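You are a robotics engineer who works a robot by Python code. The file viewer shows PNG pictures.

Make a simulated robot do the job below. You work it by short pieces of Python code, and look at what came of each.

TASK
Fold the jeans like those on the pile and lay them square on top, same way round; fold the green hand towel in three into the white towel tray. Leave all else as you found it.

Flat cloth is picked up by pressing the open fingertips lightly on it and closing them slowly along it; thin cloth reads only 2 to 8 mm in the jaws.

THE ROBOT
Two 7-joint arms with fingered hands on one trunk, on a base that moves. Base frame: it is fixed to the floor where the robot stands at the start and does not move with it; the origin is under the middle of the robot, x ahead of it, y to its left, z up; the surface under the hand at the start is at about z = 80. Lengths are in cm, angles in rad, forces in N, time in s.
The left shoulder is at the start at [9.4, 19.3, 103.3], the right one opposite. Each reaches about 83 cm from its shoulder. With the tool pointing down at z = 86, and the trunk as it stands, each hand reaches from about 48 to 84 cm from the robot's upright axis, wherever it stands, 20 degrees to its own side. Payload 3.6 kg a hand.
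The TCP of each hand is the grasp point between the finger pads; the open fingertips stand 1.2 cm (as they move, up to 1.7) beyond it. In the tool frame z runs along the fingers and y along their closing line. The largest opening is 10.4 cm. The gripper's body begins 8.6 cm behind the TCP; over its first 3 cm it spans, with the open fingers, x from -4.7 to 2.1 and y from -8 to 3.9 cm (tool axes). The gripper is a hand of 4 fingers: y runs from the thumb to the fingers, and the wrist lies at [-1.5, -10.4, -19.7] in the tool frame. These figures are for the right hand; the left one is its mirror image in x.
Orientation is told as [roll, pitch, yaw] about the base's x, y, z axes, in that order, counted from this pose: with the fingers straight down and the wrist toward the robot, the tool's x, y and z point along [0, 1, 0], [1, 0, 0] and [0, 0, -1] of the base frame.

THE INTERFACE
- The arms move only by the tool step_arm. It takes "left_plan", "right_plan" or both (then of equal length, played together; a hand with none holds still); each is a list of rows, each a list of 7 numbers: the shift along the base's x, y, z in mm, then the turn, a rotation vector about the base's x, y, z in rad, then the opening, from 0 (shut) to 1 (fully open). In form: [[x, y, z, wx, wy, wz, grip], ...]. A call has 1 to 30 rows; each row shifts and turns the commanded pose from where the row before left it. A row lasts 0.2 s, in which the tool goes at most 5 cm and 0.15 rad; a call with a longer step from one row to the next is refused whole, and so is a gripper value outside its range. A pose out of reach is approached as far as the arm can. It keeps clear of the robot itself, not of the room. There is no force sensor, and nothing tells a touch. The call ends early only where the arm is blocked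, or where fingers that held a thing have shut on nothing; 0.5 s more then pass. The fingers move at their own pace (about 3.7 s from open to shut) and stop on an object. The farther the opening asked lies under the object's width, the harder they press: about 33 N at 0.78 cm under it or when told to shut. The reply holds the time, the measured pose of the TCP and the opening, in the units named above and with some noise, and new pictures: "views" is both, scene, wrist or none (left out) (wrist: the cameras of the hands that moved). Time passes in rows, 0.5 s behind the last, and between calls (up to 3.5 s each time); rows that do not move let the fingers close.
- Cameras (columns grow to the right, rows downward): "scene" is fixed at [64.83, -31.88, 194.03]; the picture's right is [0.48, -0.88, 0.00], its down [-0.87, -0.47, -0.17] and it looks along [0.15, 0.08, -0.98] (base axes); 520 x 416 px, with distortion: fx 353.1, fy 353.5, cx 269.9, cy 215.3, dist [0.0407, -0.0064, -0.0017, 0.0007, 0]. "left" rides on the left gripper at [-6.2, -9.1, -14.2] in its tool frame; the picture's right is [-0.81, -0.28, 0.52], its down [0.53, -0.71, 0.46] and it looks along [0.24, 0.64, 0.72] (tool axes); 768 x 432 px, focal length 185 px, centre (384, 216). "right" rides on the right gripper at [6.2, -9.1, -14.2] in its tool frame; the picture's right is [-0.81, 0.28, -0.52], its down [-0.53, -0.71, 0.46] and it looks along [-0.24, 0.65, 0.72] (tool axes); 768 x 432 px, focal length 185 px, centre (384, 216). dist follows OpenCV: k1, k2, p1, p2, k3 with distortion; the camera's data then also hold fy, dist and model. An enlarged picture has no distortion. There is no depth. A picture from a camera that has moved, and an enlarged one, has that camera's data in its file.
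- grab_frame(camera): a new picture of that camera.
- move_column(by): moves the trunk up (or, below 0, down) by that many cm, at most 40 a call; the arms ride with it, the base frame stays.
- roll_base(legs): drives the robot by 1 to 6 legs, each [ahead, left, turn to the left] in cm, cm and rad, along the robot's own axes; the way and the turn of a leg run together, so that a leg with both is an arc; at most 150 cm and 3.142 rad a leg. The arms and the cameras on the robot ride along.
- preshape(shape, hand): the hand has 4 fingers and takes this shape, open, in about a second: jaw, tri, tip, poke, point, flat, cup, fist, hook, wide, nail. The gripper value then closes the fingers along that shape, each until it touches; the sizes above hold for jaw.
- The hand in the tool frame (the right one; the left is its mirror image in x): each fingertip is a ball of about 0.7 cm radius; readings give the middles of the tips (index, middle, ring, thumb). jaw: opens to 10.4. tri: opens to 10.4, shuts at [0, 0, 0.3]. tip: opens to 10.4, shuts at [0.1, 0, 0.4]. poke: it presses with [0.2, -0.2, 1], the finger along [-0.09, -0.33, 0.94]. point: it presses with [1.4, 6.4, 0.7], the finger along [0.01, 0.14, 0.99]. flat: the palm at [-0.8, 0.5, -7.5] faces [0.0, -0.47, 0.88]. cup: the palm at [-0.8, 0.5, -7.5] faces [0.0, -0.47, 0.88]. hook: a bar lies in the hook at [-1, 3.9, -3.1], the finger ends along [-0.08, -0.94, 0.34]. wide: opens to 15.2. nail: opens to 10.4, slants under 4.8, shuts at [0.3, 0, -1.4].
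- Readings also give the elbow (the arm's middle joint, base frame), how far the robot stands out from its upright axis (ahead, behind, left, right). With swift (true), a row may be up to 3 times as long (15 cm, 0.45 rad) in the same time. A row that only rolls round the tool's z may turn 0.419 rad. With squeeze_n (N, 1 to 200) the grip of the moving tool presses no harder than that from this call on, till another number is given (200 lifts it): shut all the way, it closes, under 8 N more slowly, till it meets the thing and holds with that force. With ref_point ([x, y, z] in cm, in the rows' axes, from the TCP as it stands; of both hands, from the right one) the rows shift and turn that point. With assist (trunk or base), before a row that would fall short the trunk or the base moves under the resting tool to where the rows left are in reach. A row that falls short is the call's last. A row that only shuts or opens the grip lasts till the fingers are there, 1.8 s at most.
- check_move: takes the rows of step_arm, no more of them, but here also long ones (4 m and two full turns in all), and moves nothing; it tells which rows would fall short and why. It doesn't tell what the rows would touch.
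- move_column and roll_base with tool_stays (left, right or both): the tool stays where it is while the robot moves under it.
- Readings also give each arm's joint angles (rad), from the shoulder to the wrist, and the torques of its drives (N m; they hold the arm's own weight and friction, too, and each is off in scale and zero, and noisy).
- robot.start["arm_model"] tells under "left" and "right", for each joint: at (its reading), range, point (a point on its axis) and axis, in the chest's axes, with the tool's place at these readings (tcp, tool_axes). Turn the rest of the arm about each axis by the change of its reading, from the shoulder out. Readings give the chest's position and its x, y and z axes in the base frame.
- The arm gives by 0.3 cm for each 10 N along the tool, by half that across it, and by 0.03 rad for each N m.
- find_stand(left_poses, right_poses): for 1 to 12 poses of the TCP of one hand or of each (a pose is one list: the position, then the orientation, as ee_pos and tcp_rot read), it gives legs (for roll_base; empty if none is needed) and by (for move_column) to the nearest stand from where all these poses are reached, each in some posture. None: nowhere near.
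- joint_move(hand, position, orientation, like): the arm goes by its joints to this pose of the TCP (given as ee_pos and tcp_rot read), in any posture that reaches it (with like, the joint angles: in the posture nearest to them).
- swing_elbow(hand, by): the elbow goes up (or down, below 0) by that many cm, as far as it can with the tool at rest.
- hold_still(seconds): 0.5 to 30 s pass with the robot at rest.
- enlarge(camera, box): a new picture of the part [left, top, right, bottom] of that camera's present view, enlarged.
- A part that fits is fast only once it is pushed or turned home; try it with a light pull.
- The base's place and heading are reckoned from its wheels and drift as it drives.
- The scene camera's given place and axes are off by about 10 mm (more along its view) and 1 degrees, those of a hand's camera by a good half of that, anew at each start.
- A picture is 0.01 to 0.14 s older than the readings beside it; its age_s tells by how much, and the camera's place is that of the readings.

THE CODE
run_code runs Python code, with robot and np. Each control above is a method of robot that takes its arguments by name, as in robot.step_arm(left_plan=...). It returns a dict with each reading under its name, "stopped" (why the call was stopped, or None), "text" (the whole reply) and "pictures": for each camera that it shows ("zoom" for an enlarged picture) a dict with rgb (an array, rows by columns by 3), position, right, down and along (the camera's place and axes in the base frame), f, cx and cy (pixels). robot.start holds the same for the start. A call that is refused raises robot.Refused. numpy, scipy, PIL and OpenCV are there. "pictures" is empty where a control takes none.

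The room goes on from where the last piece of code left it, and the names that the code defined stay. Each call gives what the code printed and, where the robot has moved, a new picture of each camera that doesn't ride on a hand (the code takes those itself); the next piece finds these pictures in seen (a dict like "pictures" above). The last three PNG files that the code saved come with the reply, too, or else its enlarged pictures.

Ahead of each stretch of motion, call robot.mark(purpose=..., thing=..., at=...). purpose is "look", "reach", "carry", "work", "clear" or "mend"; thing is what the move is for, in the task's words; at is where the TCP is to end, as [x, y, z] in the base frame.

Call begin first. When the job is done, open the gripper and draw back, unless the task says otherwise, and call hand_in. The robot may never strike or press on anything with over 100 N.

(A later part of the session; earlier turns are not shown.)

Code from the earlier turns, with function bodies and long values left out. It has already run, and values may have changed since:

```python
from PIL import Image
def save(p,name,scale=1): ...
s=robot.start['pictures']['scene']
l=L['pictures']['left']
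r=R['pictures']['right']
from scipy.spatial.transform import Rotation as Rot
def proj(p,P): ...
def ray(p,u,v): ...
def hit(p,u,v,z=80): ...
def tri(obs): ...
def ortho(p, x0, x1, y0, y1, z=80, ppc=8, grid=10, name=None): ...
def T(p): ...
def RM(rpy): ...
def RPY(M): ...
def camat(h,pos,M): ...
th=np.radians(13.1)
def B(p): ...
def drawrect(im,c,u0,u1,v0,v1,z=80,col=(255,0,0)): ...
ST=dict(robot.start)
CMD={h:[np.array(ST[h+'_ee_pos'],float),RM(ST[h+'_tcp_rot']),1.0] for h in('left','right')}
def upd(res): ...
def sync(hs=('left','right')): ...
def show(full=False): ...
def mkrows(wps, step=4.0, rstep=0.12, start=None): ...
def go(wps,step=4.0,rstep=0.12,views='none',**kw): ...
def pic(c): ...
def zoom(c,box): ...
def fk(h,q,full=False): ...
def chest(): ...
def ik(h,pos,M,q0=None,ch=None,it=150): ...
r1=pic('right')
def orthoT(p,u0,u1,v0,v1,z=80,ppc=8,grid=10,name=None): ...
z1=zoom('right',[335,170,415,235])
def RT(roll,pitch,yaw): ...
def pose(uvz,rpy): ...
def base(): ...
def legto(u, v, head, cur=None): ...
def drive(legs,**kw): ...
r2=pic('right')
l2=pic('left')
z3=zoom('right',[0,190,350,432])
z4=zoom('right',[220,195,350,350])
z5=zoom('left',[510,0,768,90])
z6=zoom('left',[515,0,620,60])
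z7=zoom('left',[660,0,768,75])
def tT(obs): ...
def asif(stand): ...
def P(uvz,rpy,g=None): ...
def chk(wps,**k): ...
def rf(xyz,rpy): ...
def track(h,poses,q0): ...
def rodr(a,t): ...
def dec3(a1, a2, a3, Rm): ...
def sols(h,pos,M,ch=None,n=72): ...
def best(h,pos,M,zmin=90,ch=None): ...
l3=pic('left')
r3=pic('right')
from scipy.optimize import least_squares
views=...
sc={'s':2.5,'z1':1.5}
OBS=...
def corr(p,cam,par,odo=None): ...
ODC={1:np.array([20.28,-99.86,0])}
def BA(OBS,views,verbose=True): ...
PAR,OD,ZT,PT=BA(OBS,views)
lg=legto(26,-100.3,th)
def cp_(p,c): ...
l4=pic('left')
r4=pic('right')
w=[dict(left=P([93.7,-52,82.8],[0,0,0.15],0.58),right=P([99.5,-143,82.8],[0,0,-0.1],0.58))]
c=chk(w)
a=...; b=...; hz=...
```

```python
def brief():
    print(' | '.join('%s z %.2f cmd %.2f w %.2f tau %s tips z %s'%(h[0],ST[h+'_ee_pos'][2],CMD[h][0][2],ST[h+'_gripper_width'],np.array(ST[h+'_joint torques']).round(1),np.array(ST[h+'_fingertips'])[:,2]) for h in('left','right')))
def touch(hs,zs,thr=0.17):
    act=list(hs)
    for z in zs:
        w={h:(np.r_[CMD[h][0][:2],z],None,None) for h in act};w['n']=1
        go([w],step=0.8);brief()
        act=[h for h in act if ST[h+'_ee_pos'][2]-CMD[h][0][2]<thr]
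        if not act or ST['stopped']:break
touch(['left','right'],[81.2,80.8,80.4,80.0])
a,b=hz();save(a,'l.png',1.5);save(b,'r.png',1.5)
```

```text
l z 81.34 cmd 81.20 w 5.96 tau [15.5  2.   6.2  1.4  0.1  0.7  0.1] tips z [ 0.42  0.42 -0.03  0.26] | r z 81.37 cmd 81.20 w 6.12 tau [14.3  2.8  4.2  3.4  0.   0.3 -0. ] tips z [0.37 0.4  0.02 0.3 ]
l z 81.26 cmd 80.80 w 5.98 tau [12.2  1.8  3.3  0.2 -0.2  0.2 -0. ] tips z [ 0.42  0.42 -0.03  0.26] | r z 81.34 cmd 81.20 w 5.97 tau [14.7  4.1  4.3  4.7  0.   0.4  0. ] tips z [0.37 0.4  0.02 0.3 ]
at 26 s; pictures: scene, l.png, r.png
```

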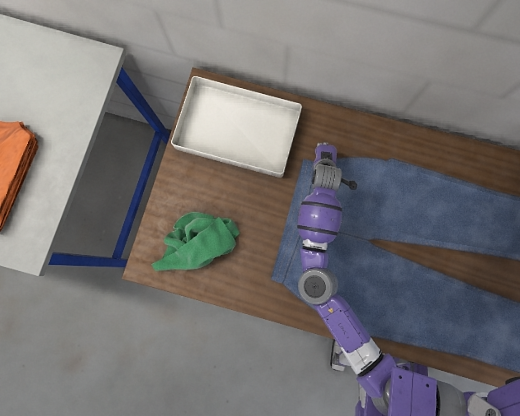

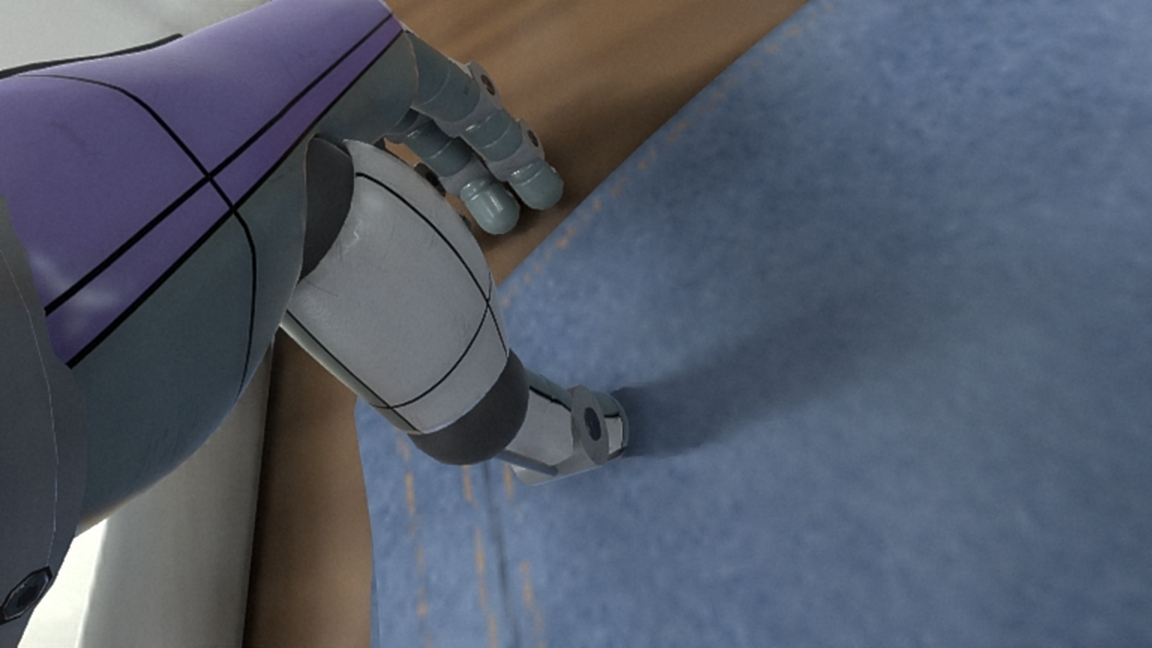

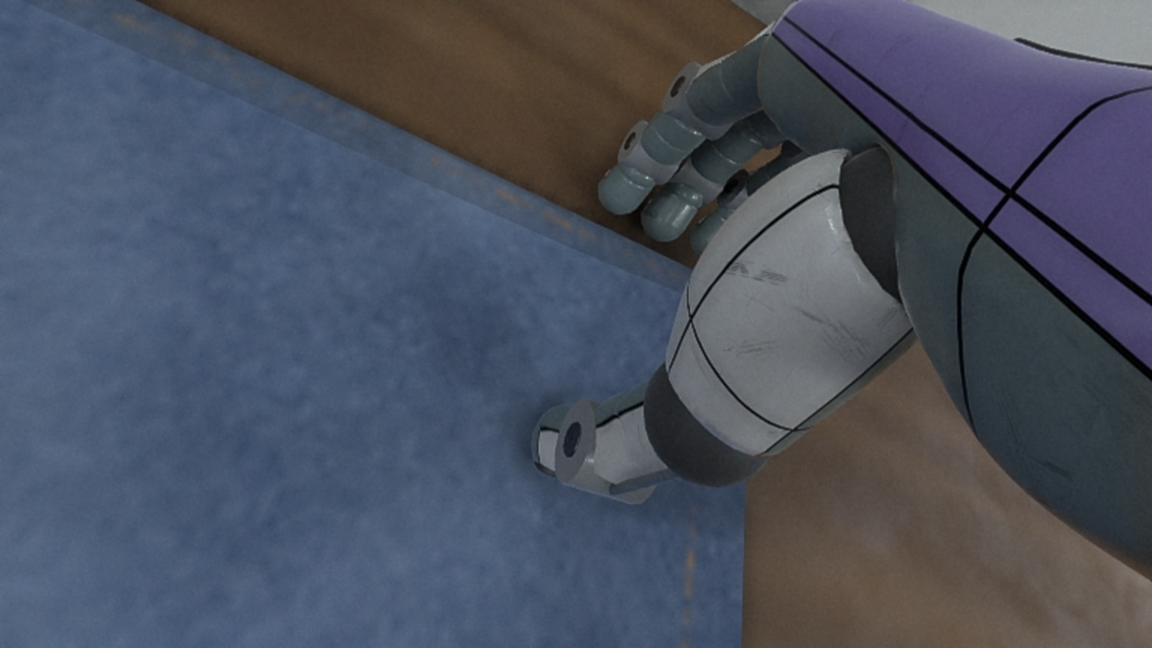

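```python
def pinch_wps(hs,z=None,frac=1.0,n=14,w_end=0.4):
    w={};w2={'n':3}
    for h in hs:
        p,M,g=CMD[h];y=M[:,1].copy();y[2]=0;y/=np.linalg.norm(y)
        q=p-y*frac*(g*10.4-w_end)/2
        if z is not None:q[2]=z
        w[h]=(q,M,0.0)
        w2[h]=(q,M,0.0)
    w['n']=n
    return [w,w2]
robot.mark(purpose='reach',thing='jeans, far leg',at=B([96.7,-143,81.3]).tolist())
CMD['right'][0]=CMD['right'][0].copy()
pre=dict(left=(np.r_[CMD['left'][0][:2],80.95],None,None),right=(np.r_[CMD['right'][0][:2],80.95],None,None),n=1)
res=go([pre]+pinch_wps(['left','right'],z=80.95));brief();show()
print(ST['left_fingertips'],ST['right_fingertips'])
a,b=hz();save(a,'l.png',1.5);save(b,'r.png',1.5)
```

```text
l z 81.35 cmd 80.95 w 0.46 tau [11.   3.1  5.4  0.4 -0.1 -0.2  0. ] tips z [ 0.36  0.21  0.07 -0.14] | r z 81.18 cmd 80.95 w 0.76 tau [12.7  4.7  5.1  3.2  0.2  0.   0. ] tips z [ 0.37  0.48  0.07 -0.08]
left T [ 91.  -52.4  81.4] pos [100.52, -30.43, 81.35] rot [-0.002, -0.005, 0.382] w 0.46 err [0.09 0.02 0.4 ] elb [ 51.8 -55.5  98. ]
right T [  96.7 -142.8   81.2] pos [126.54, -117.22, 81.18] rot [0.002, -0.007, 0.127] w 0.76 err [ 0.01 -0.13  0.23] elb [  57.5 -141.4   96.3]
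base [48.36, -92.37, 0.239] [  26.2 -100.9] trunk [-25.9, 27.7] chest [  33.8 -100.9  104.4] out [75.0, 29.0, 54.0, 50.0] stopped None t 29.8
[[-0.72, 1.08, 0.36], [1.19, 0.88, 0.21], [2.68, 0.6, 0.07], [-0.02, 0.31, -0.14]] [[0.87, 1.15, 0.37], [-1.15, 1.24, 0.48], [-2.76, 0.84, 0.07], [0.25, -0.09, -0.08]]
at 30 s; pictures: scene, l.png, r.png
```

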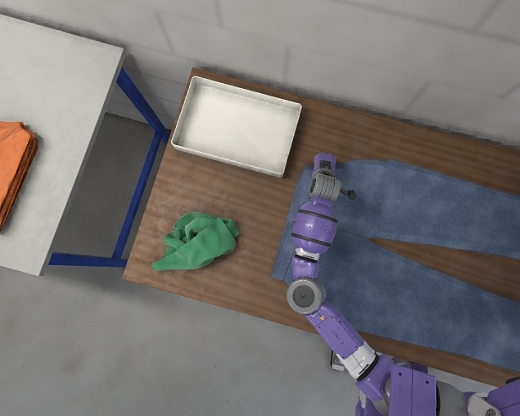

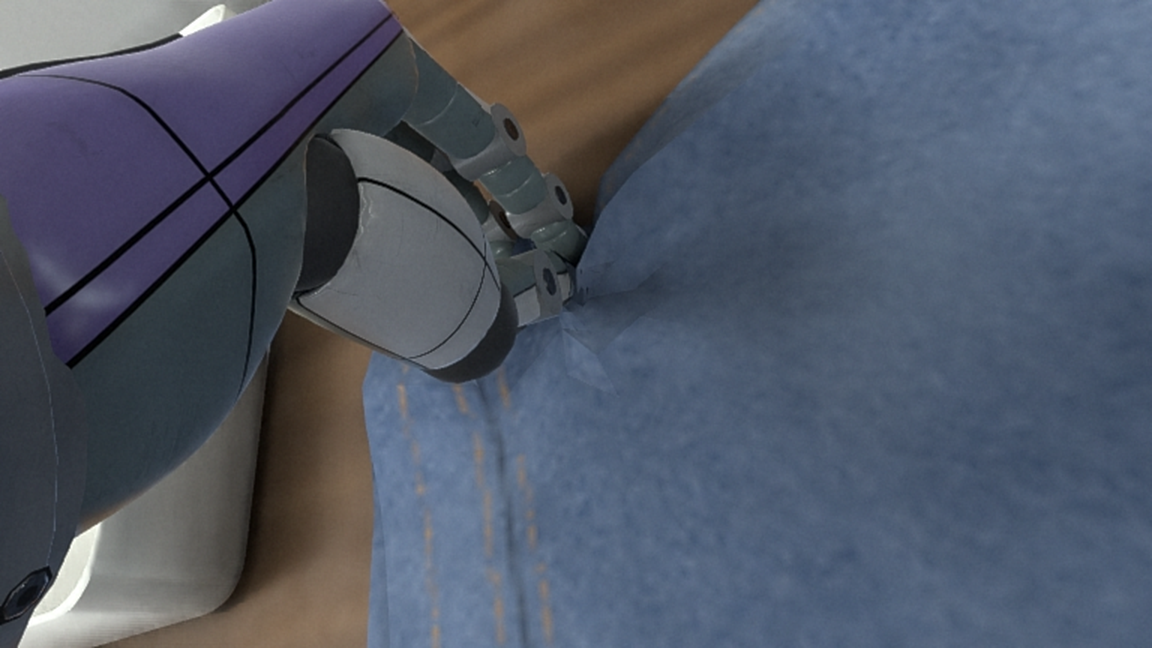

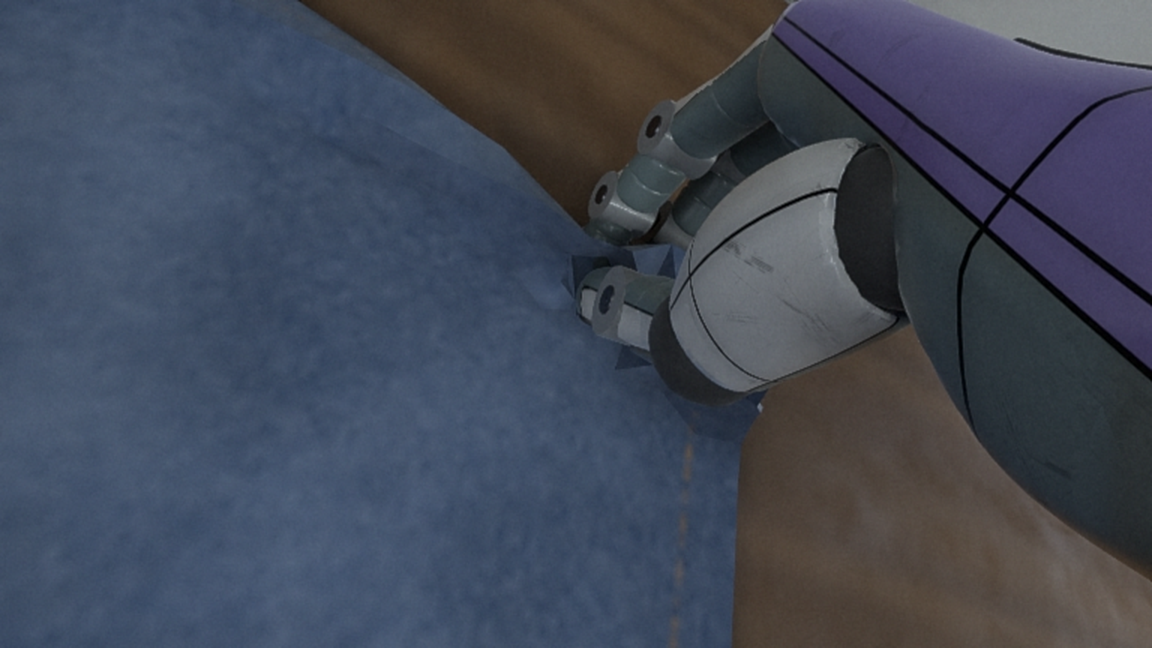

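```python
robot.mark(purpose='work',thing='jeans, far leg onto near leg',at=B([52.5,-143,83]).tolist())
w=[dict(left=P([90.3,-52.3,85.5],[0,-0.08,0.13]),right=P([95.5,-142.9,87],[0,-0.08,-0.09])),
   dict(left=P([88,-52.2,89.8],[0,-0.17,0.1]),right=P([92.5,-143,93.5],[0,-0.17,-0.07])),
   dict(left=P([84.5,-52.1,93],[0,-0.27,0.05]),right=P([87,-143.1,98.5],[0,-0.27,-0.04]))]
res=go(w,step=1.8);brief();show()
l6=pic('left');r6=pic('right');save(l6,'l.png',1.6);save(r6,'r.png',1.6)
save(zoom('scene',[250,130,520,400]),'z.png',2)
```

```text
l z 93.03 cmd 93.00 w 0.16 tau [ 9.6  5.5 11.6 -2.5 -0.7  1.3 -0. ] tips z [ 0.48  0.35  0.   -0.12] | r z 98.37 cmd 98.50 w 0.73 tau [10.9  8.3  9.3 -0.4 -0.9  0.7 -0.1] tips z [ 0.41  0.36  0.05 -0.09]
left T [ 84.4 -52.2  93. ] pos [94.07, -31.66, 93.03] rot [0.0, -0.269, 0.281] w 0.16 err [-0.04 -0.07  0.03] elb [ 41.  -50.8 102.1]
right T [  87.  -143.1   98.4] pos [117.16, -119.66, 98.37] rot [0.0, -0.272, 0.189] w 0.73 err [-0.01 -0.   -0.13] elb [  46.7 -149.4  100.7]
base [48.36, -92.37, 0.239] [  26.2 -100.9] trunk [-25.9, 27.7] chest [  33.9 -100.9  104.3] out [65.0, 29.0, 58.0, 55.0] stopped None t 33.3
at 35 s; pictures: scene, l.png, r.png, z.png
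```

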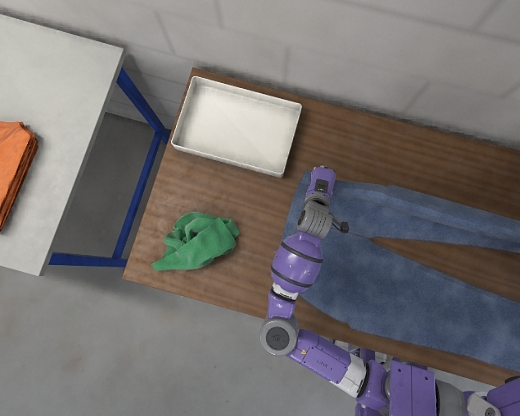

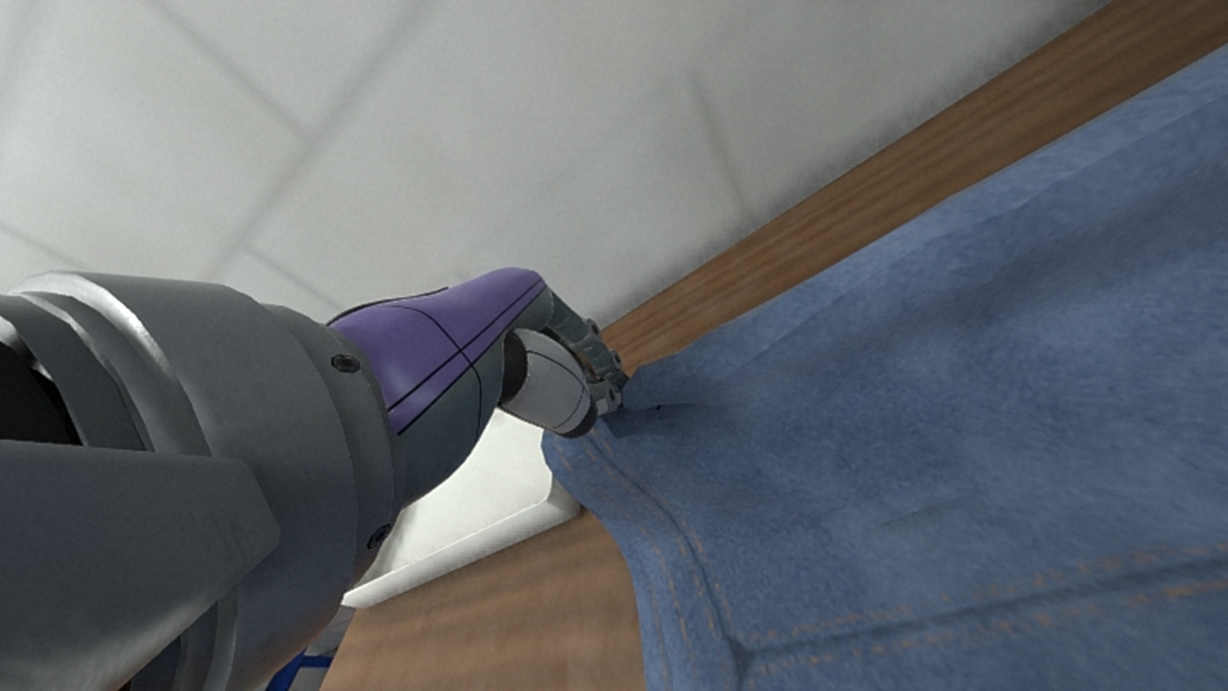

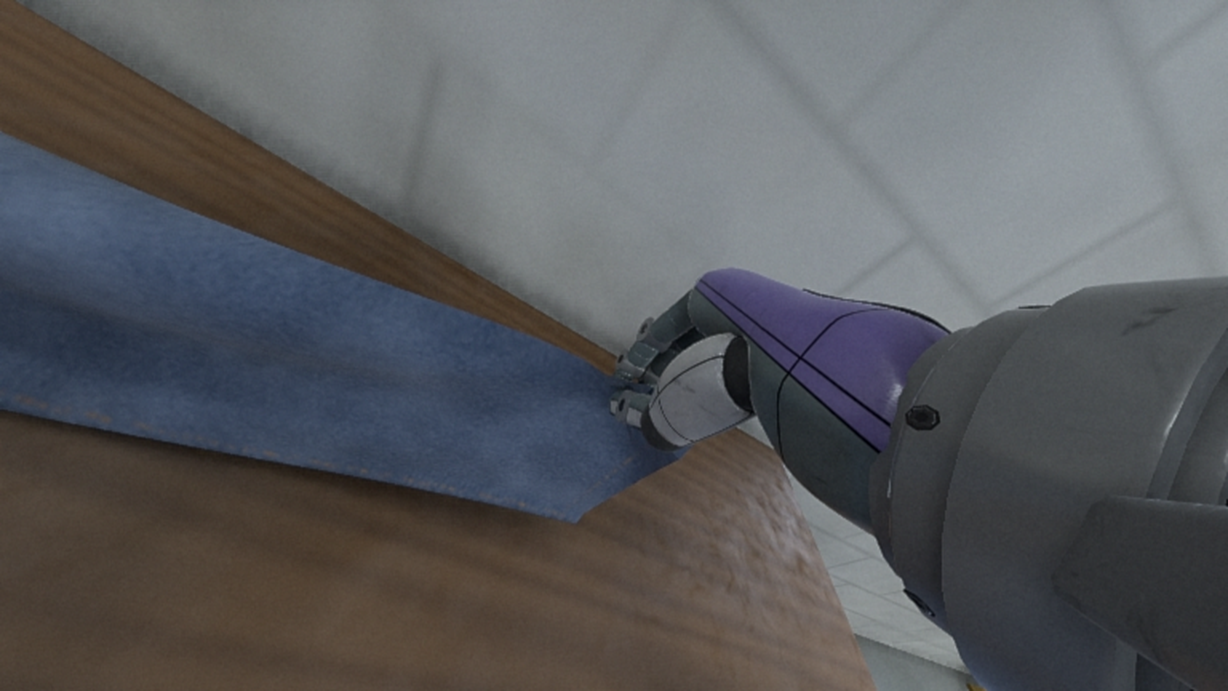

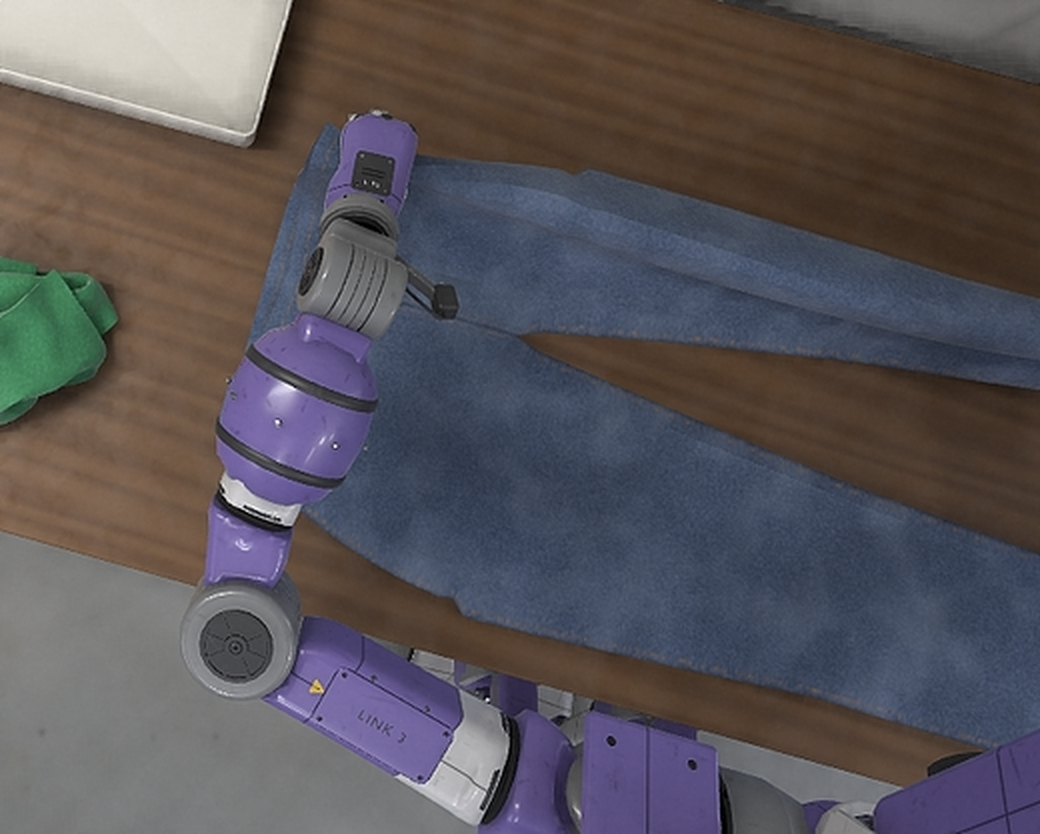

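```python
def arc(f):
    return [dict(left=f([79.5,-52.1,95.5],[0,-0.45,0.0]),right=f([80,-143,101],[0,-0.45,0])),
   dict(left=f([73,-52.1,96.3],[0,-0.65,-0.03]),right=f([72,-143,100.5],[0,-0.65,0.02])),
   dict(left=f([66.5,-52.1,94.5],[0,-0.8,-0.06]),right=f([64.5,-143,96],[0,-0.8,0.04])),
   dict(left=f([61.5,-52.1,90],[0,-0.85,-0.1]),right=f([58,-143,90.5],[0,-0.85,0.06])),
   dict(left=f([58.5,-52.1,84.5],[0,-0.85,-0.12]),right=f([52.5,-143,84.5],[0,-0.85,0.08]))]
chk(arc(P))
for u0 in (14,8,2):
    print(u0);chk(arc(asif((u0,-100.9,0.01)))[2:])
```

```text
every row is in reach
14
every row is in reach
8
every row is in reach
2
every row is in reach
at 35 s; pictures: scene
```

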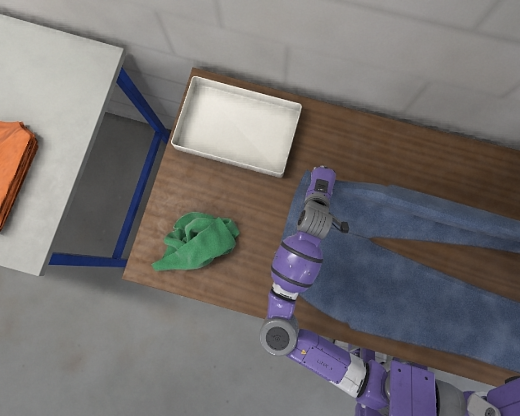

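```python
res=go(arc(P)[:3],step=2.4);brief();show()
l6=pic('left');r6=pic('right');save(l6,'l.png',1.6);save(r6,'r.png',1.6)
save(zoom('scene',[250,130,520,400]),'z.png',2)
```

```text
l z 94.48 cmd 94.50 w 0.16 tau [-1.7 -2.5 10.7 -1.9  0.2  1.8  0.1] tips z [ 0.48  0.35  0.   -0.09] | r z 96.02 cmd 96.00 w 0.46 tau [-2.1  3.1  7.6 -2.2  0.   0.6 -0. ] tips z [ 0.39  0.42  0.12 -0.09]
left T [ 66.4 -52.2  94.5] pos [76.54, -35.76, 94.48] rot [-0.005, -0.796, 0.175] w 0.16 err [-0.04 -0.09 -0.02] elb [ 17.3 -56.6  97.4]
right T [  64.5 -142.9   96. ] pos [95.23, -124.54, 96.02] rot [0.004, -0.803, 0.269] w 0.46 err [-0.    0.12  0.02] elb [  14.6 -143.   106.5]
base [48.36, -92.37, 0.239] [  26.2 -100.9] trunk [-25.9, 27.7] chest [  33.9 -100.9  104.3] out [43.0, 29.0, 59.0, 53.0] stopped None t 38.3
at 40 s; pictures: scene, l.png, r.png, z.png
```

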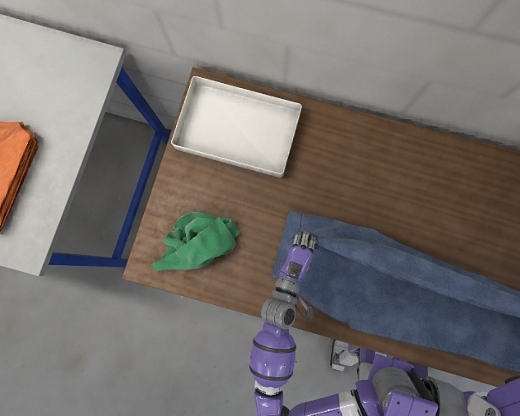

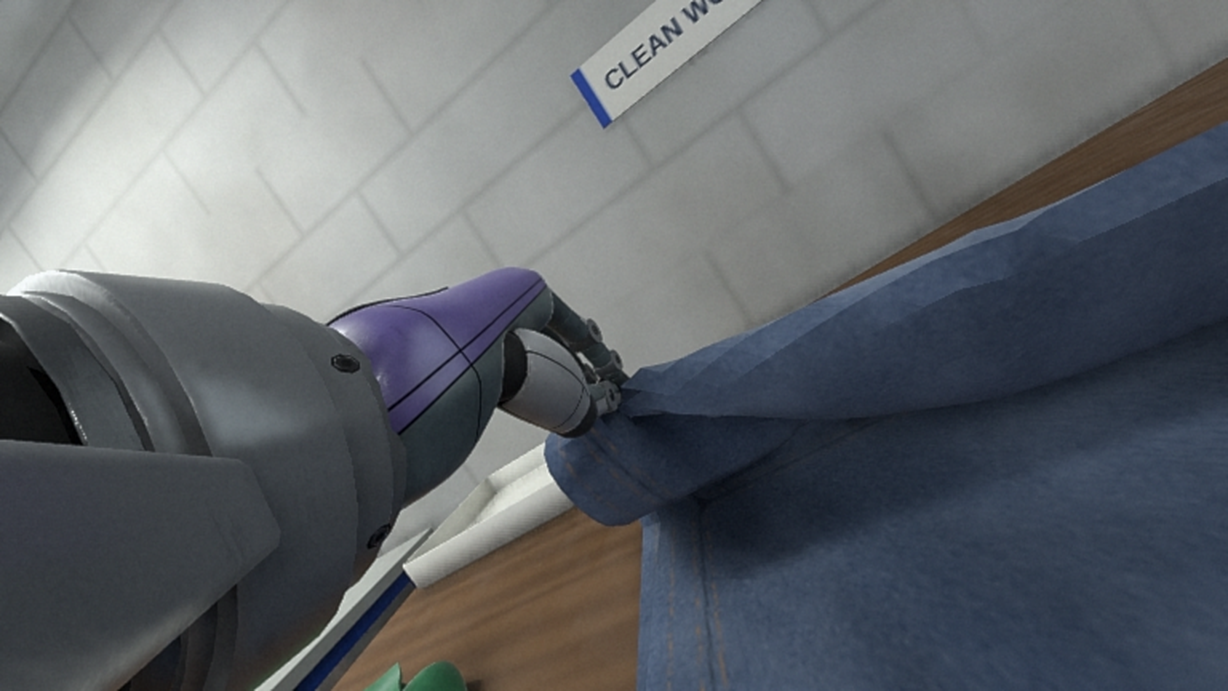

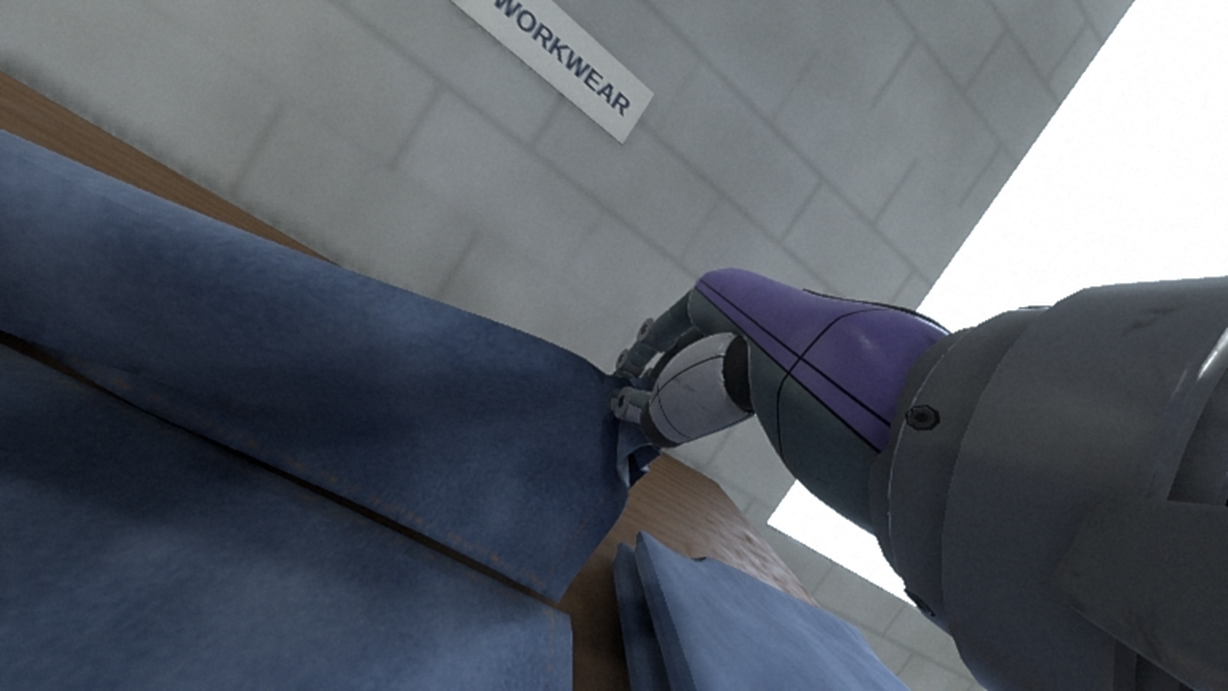

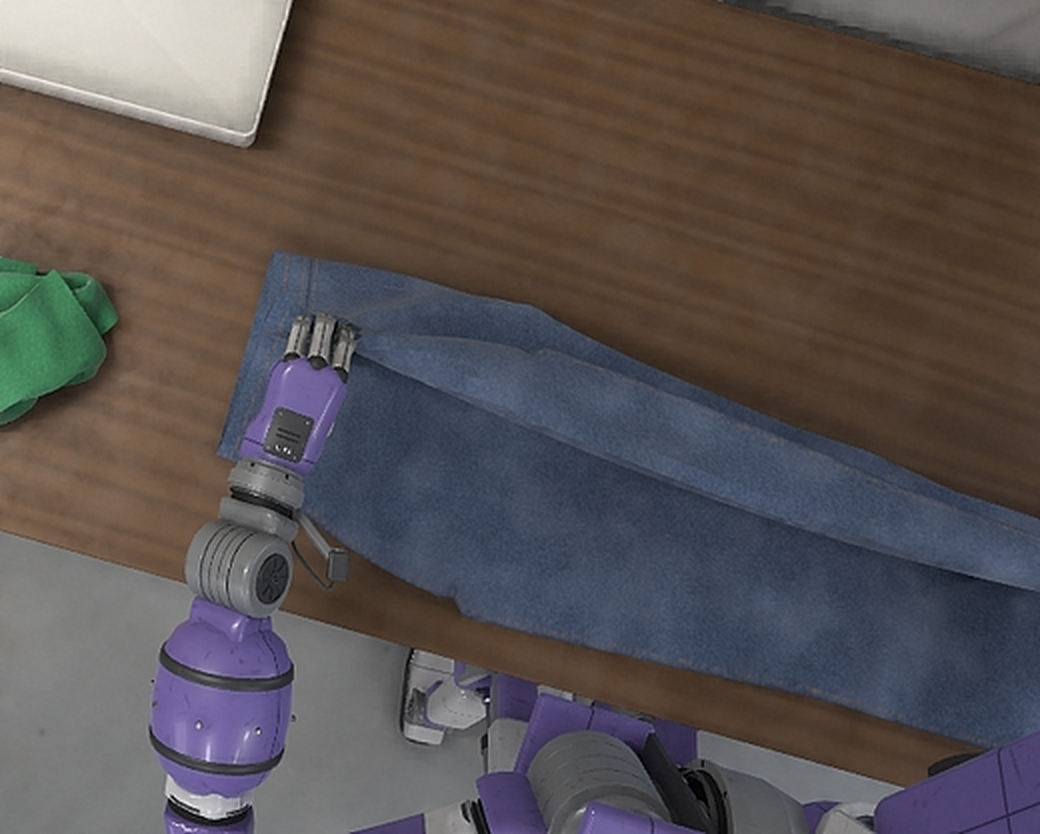

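```python
w=[dict(left=P([64.5,-52.1,93],[0,-0.82,-0.07]),right=P([62.5,-143,92.5],[0,-0.82,0.04])),
   dict(left=P([60.8,-52.1,89],[0,-0.85,-0.1]),right=P([57,-143,88.5],[0,-0.85,0.06])),
   dict(left=P([58.3,-52.1,84],[0,-0.85,-0.12]),right=P([52.3,-143,84],[0,-0.85,0.08]))]
res=go(w,step=2.2);brief();show()
l6=pic('left');r6=pic('right');save(l6,'l.png',1.6);save(r6,'r.png',1.6)
save(zoom('scene',[250,130,520,400]),'z.png',2)
```

```text
l z 84.10 cmd 84.00 w 0.16 tau [-4.7 -3.   8.4  1.7  0.6  0.   0.2] tips z [ 0.48  0.43  0.   -0.13] | r z 84.03 cmd 84.00 w 0.20 tau [-4.8  6.2  5.2  0.6  0.3  0.8  0.1] tips z [ 0.49  0.07  0.09 -0.12]
left T [ 58.3 -52.1  84.1] pos [68.54, -37.5, 84.1] rot [0.0, -0.853, 0.11] w 0.16 err [-0.05  0.03  0.1 ] elb [ 12.2 -62.6  93.7]
right T [  52.3 -143.    84. ] pos [83.38, -127.45, 84.03] rot [-0.005, -0.855, 0.309] w 0.2 err [ 0.03 -0.03  0.03] elb [  14.1 -141.   112.2]
base [48.36, -92.37, 0.239] [  26.2 -100.9] trunk [-25.9, 27.7] chest [  33.8 -100.9  104.4] out [35.0, 29.0, 57.0, 52.0] stopped None t 43.1
at 43 s; pictures: scene, l.png, r.png, z.png
```

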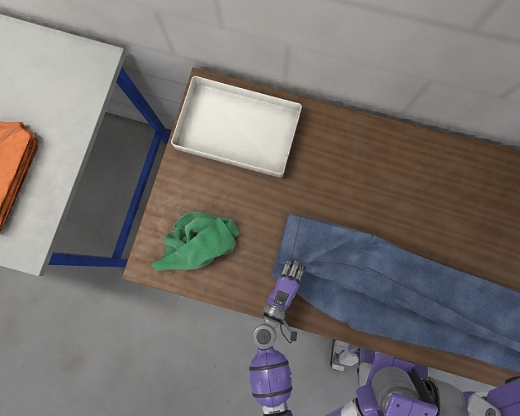

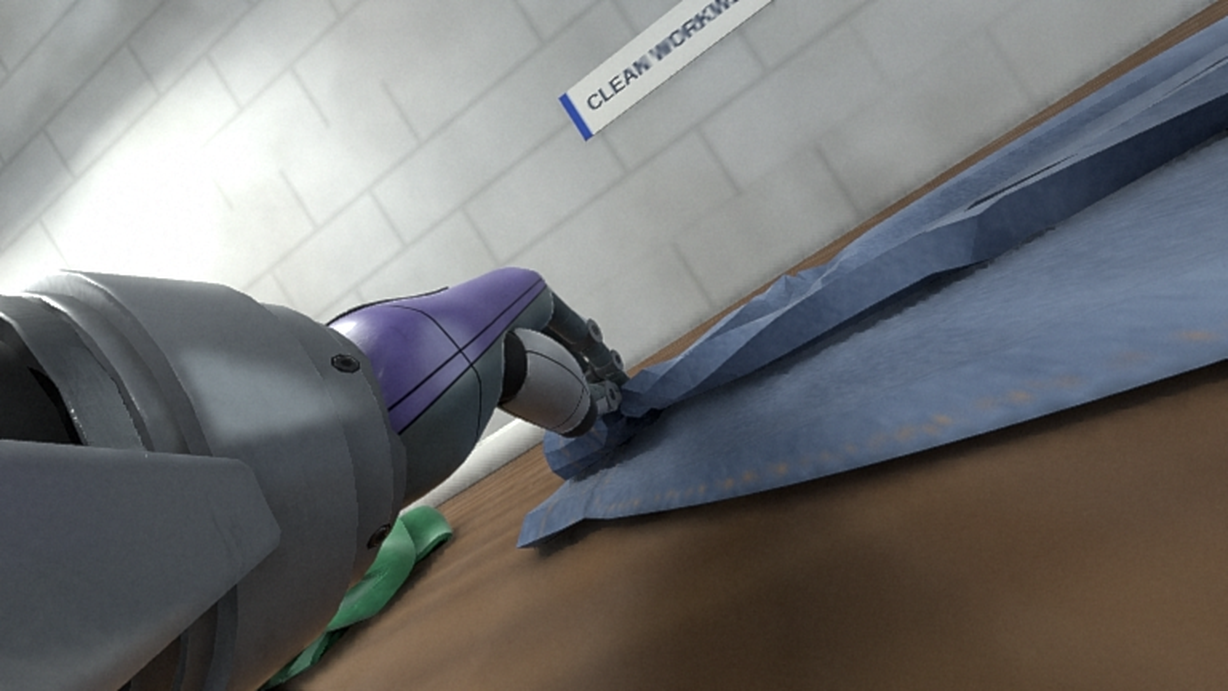

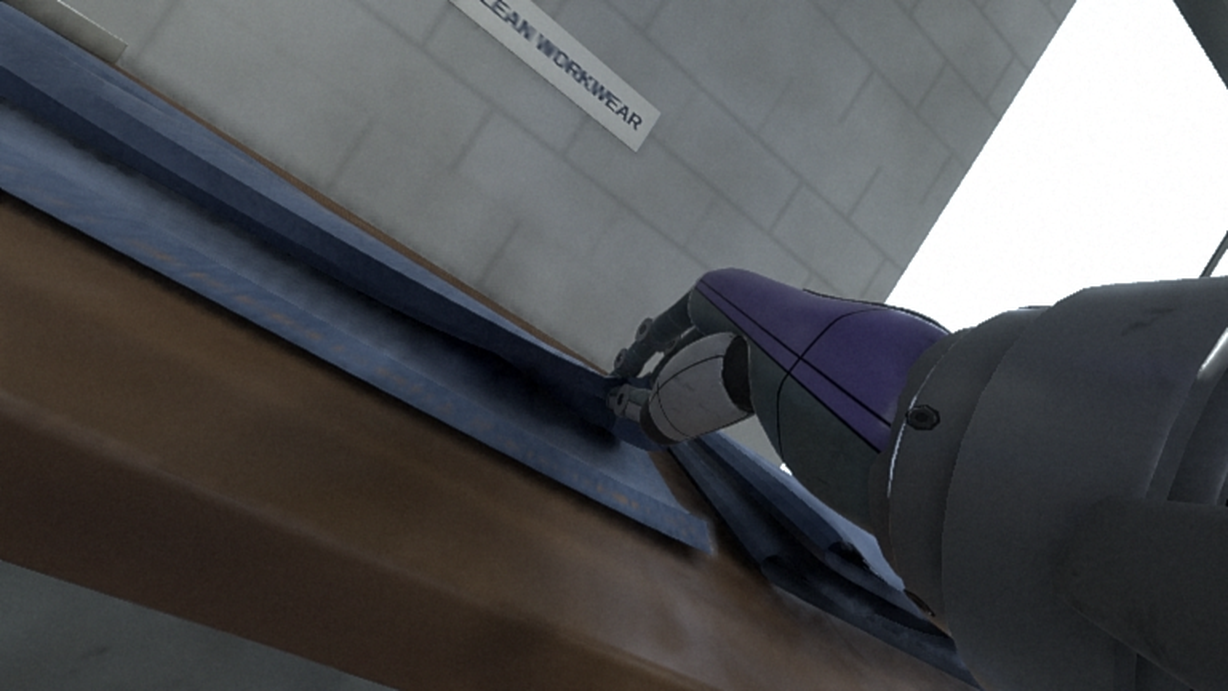

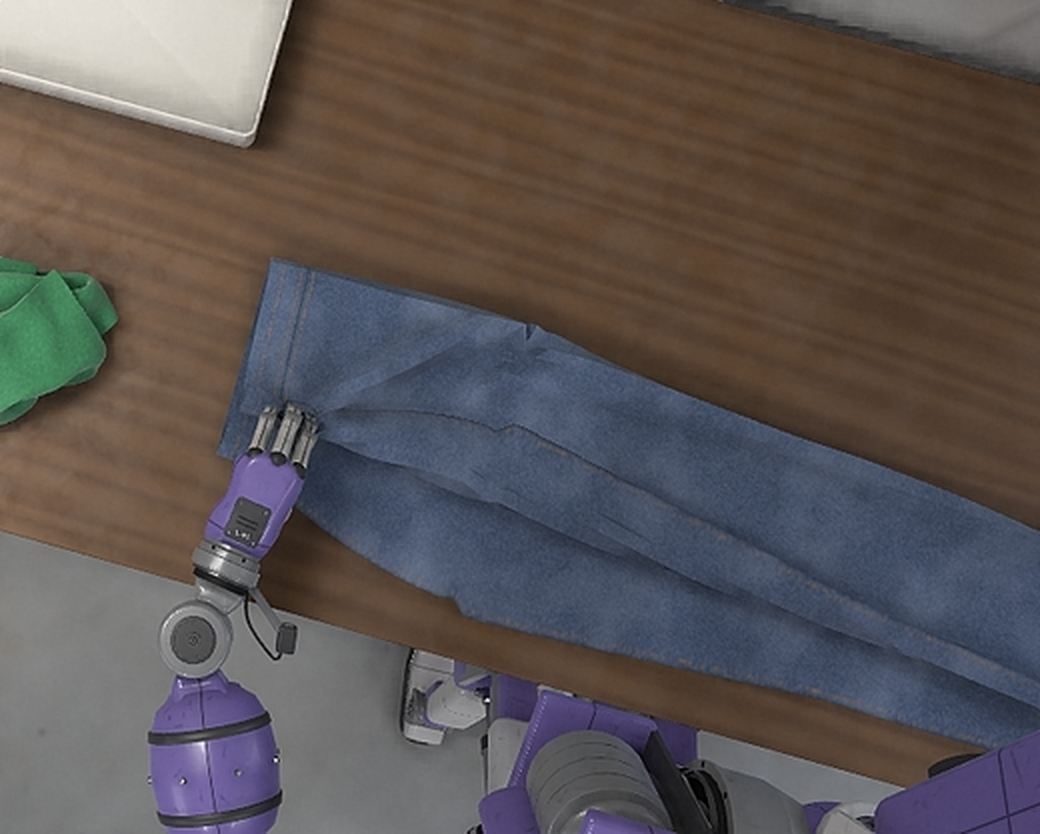

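```python
def sc_(): return cp_(pic('scene'),'scene')
za=cp_(zoom('scene',[250,170,520,386]),'scene')
a=orthoT(za,35,90,-130,-35,81.5,14,grid=5)
b=orthoT(cp_(s,'scene'),35,110,-130,-35,81.0,14,grid=5)
Image.fromarray(a).save('o.png');Image.fromarray(b).save('o2.png')
save(zoom('right',[330,190,520,370]),'r.png',1.5)
```

```text
at 43 s; pictures: o.png, o2.png, r.png
```

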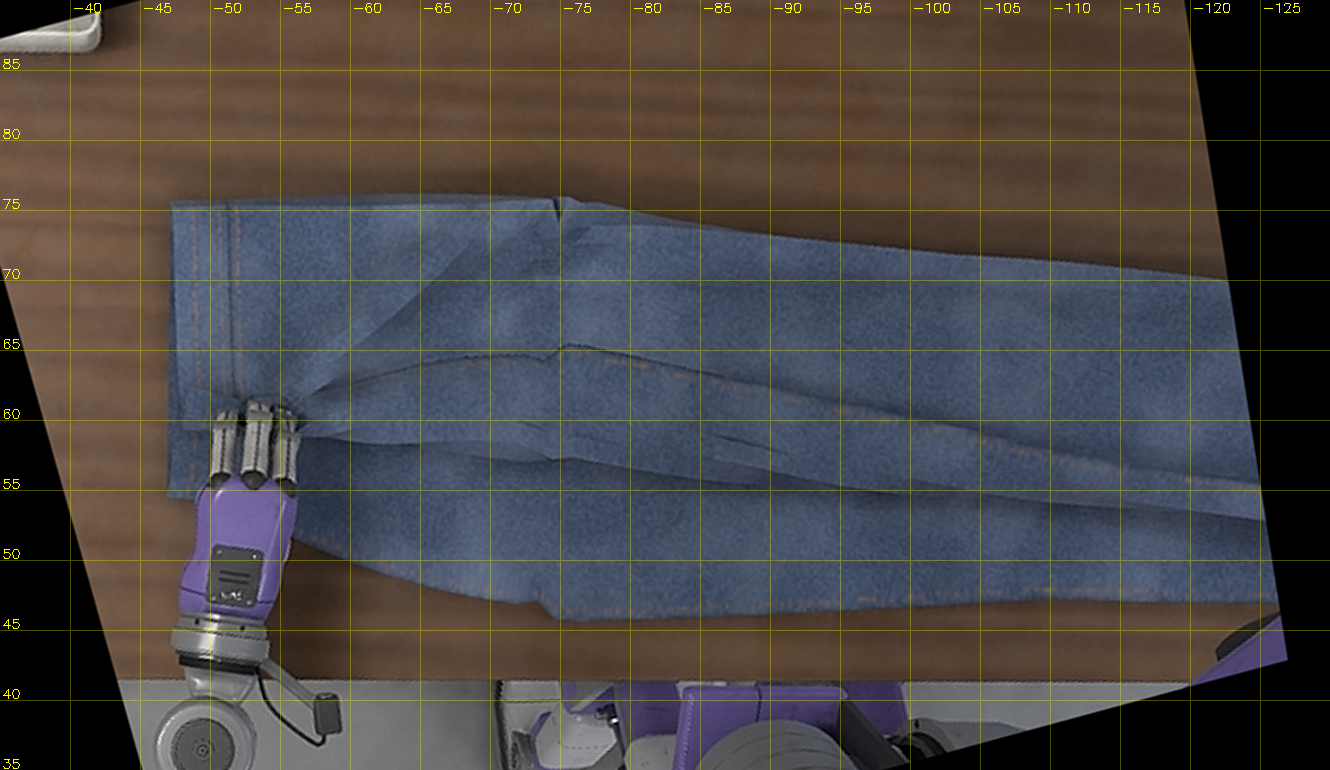

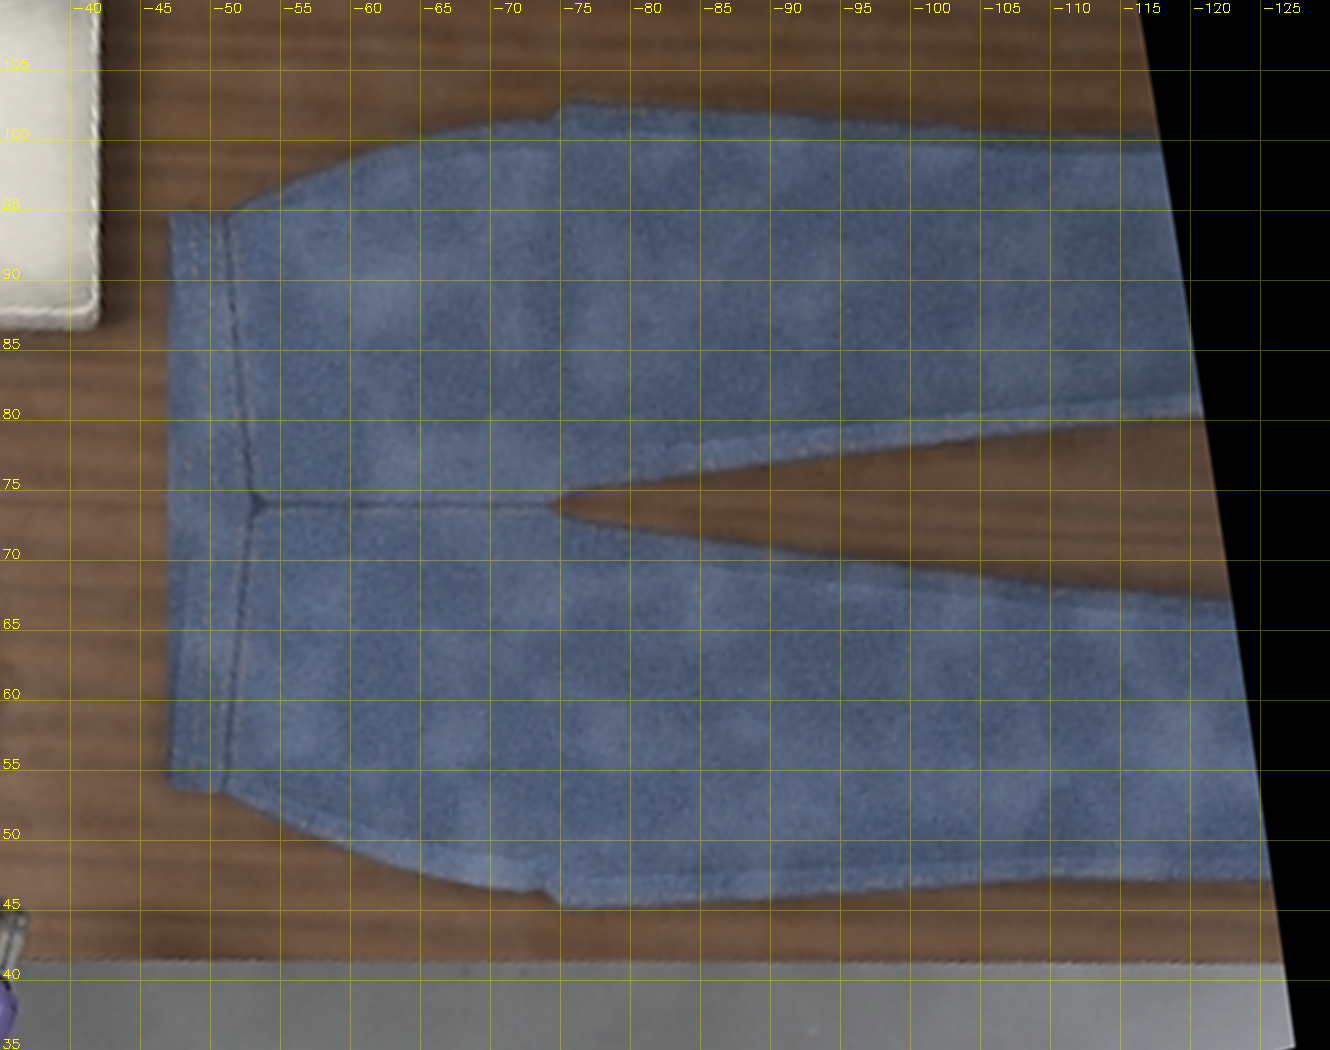

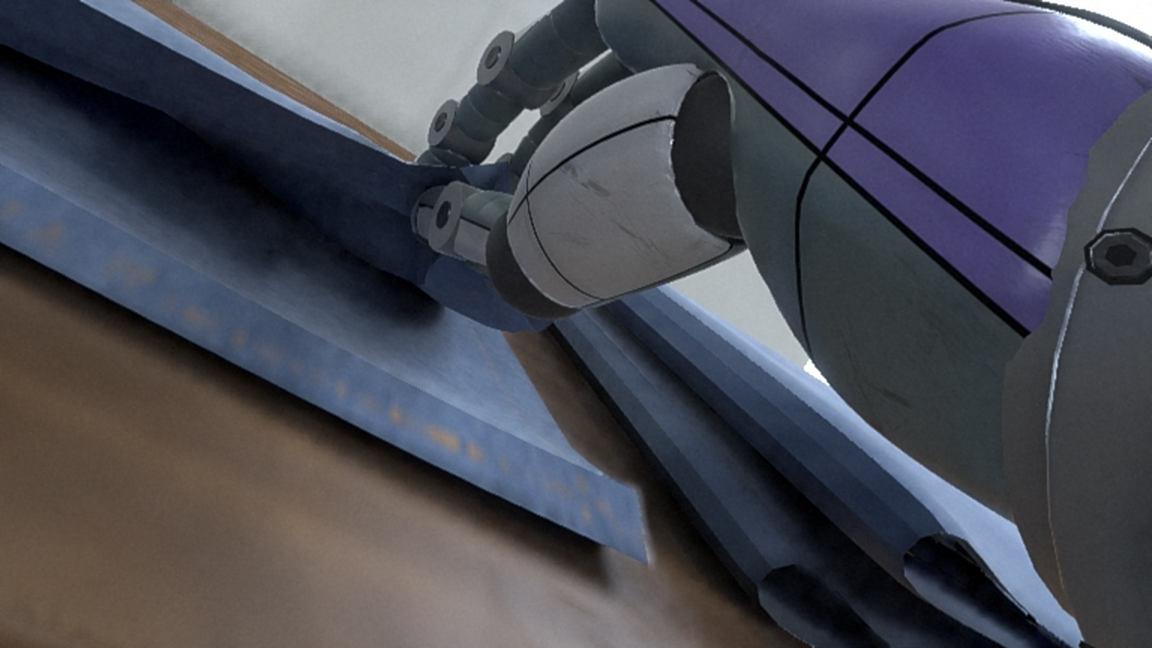

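```python
w=[dict(left=P([55,-52.1,84],[0,-0.85,-0.12]),right=P([49,-143,84],[0,-0.85,0.08]),n=4)]
w2=[dict(left=P([54.8,-52.1,84.4],[0,-0.85,-0.12],0.33),right=P([48.8,-143,84.4],[0,-0.85,0.08],0.33),n=7),
    dict(left=P([50.5,-52.1,87],[0,-0.8,-0.1],0.45),right=P([44.8,-143,87],[0,-0.8,0.06],0.45),n=3),
    dict(left=P([51,-52.1,99],[0,-0.4,0],0.55),right=P([48,-143,99],[0,-0.4,0],0.55))]
c=chk(w+w2)
if 'every row is in reach' in c['text']:
    res=go(w);brief()
    save(zoom('scene',[250,170,520,386]),'z0.png',2)
    robot.mark(purpose='clear',thing='jeans',at=B([48,-143,99]).tolist())
    res=go(w2,step=3);show(True)
    l7=pic('left');r7=pic('right');save(l7,'l.png',1.6);save(r7,'r.png',1.6)
    za=cp_(zoom('scene',[250,170,520,386]),'scene');orthoT(za,35,90,-130,-35,81.5,14,grid=5,name='o.png')
```

```text
left hand would fall short: row 2, 3, 4, 5, 6, 7, 8, 9, 10, 11, 12, 13, 14, 15 (row 2: joint 2, 5 at its end (1 is at the shoulder); short by 1.0 cm and 0.0 rad; another posture of the arm reaches the last pose; with assist the robot looks for a place from which the rows are in reach)
right hand would fall short: row 15 (row 15: joint 2, 6 at its end (1 is at the shoulder); short by 5.1 cm and 0.175 rad; another posture of the arm reaches the last pose; with assist the robot looks for a place from which the rows are in reach)
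at 43 s; pictures: scene
```

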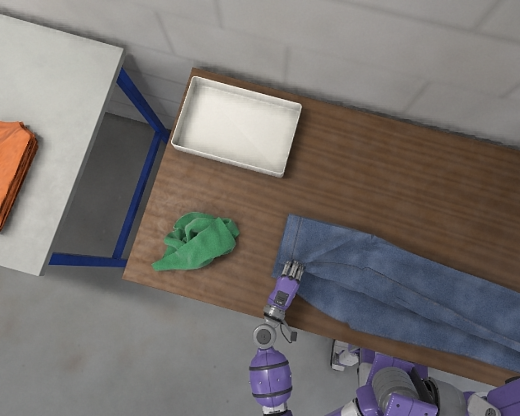

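```python
print(ST['left_joint angles'],ST['right_joint angles'])
robot.mark(purpose='work',thing='jeans, far leg onto near leg',at=B([49,-143,84]).tolist())
res=upd(robot.roll_base(legs=[[-20,0,-0.008]],tool_stays='both'));print(res['text'][:300]);sync();show(True)
c=chk(w+w2)
```

```text
[2.545, 2.562, -2.053, 2.04, 2.81, -0.557, -1.681] [1.744, 2.496, -2.171, 2.293, 0.923, 0.845, 0.182]
time: 47.5
left_ee_pos: [68.48, -37.41, 83.98]
left_tcp_rot: [-0.002, -0.85, 0.115]
left_gripper_width: 0.16
left_shape: jaw
left_fingertips: [[-0.83, 0.98, 0.48], [1.02, 0.81, 0.43], [2.7, 0.28, 0.0], [-0.13, 0.2, -0.13]]
left_joint angles: [2.906, 2.101, -2.384, 1.84, 2.784, -0.227, -1.6]
left_joi
left T [ 58.2 -52.   84. ] pos [68.48, -37.41, 83.98] rot [-0.002, -0.85, 0.115] w 0.16 err [0. 0. 0.] elb [  8.7 -54.   92.5]
   q [2.906, 2.101, -2.384, 1.84, 2.784, -0.227, -1.6] tau [2.79, -6.09, 10.39, 1.55, 0.31, 0.25, 0.08]
right T [  52.5 -142.9   83.9] pos [83.53, -127.28, 83.93] rot [0.002, -0.85, 0.314] w 0.2 err [0. 0. 0.] elb [   5.1 -148.6  102. ]
   q [2.185, 2.096, -2.094, 2.215, 1.541, 0.37, -0.279] tau [0.52, 1.81, 7.59, 2.21, 0.01, 0.96, 0.02]
base [31.46, -96.3, 0.237] [   8.8 -100.9] trunk [-25.9, 27.7] chest [  16.8 -101.1  104.4] out [52.0, 29.0, 58.0, 56.0] stopped None t 47.5
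every row is in reach
at 47 s; pictures: scene
```

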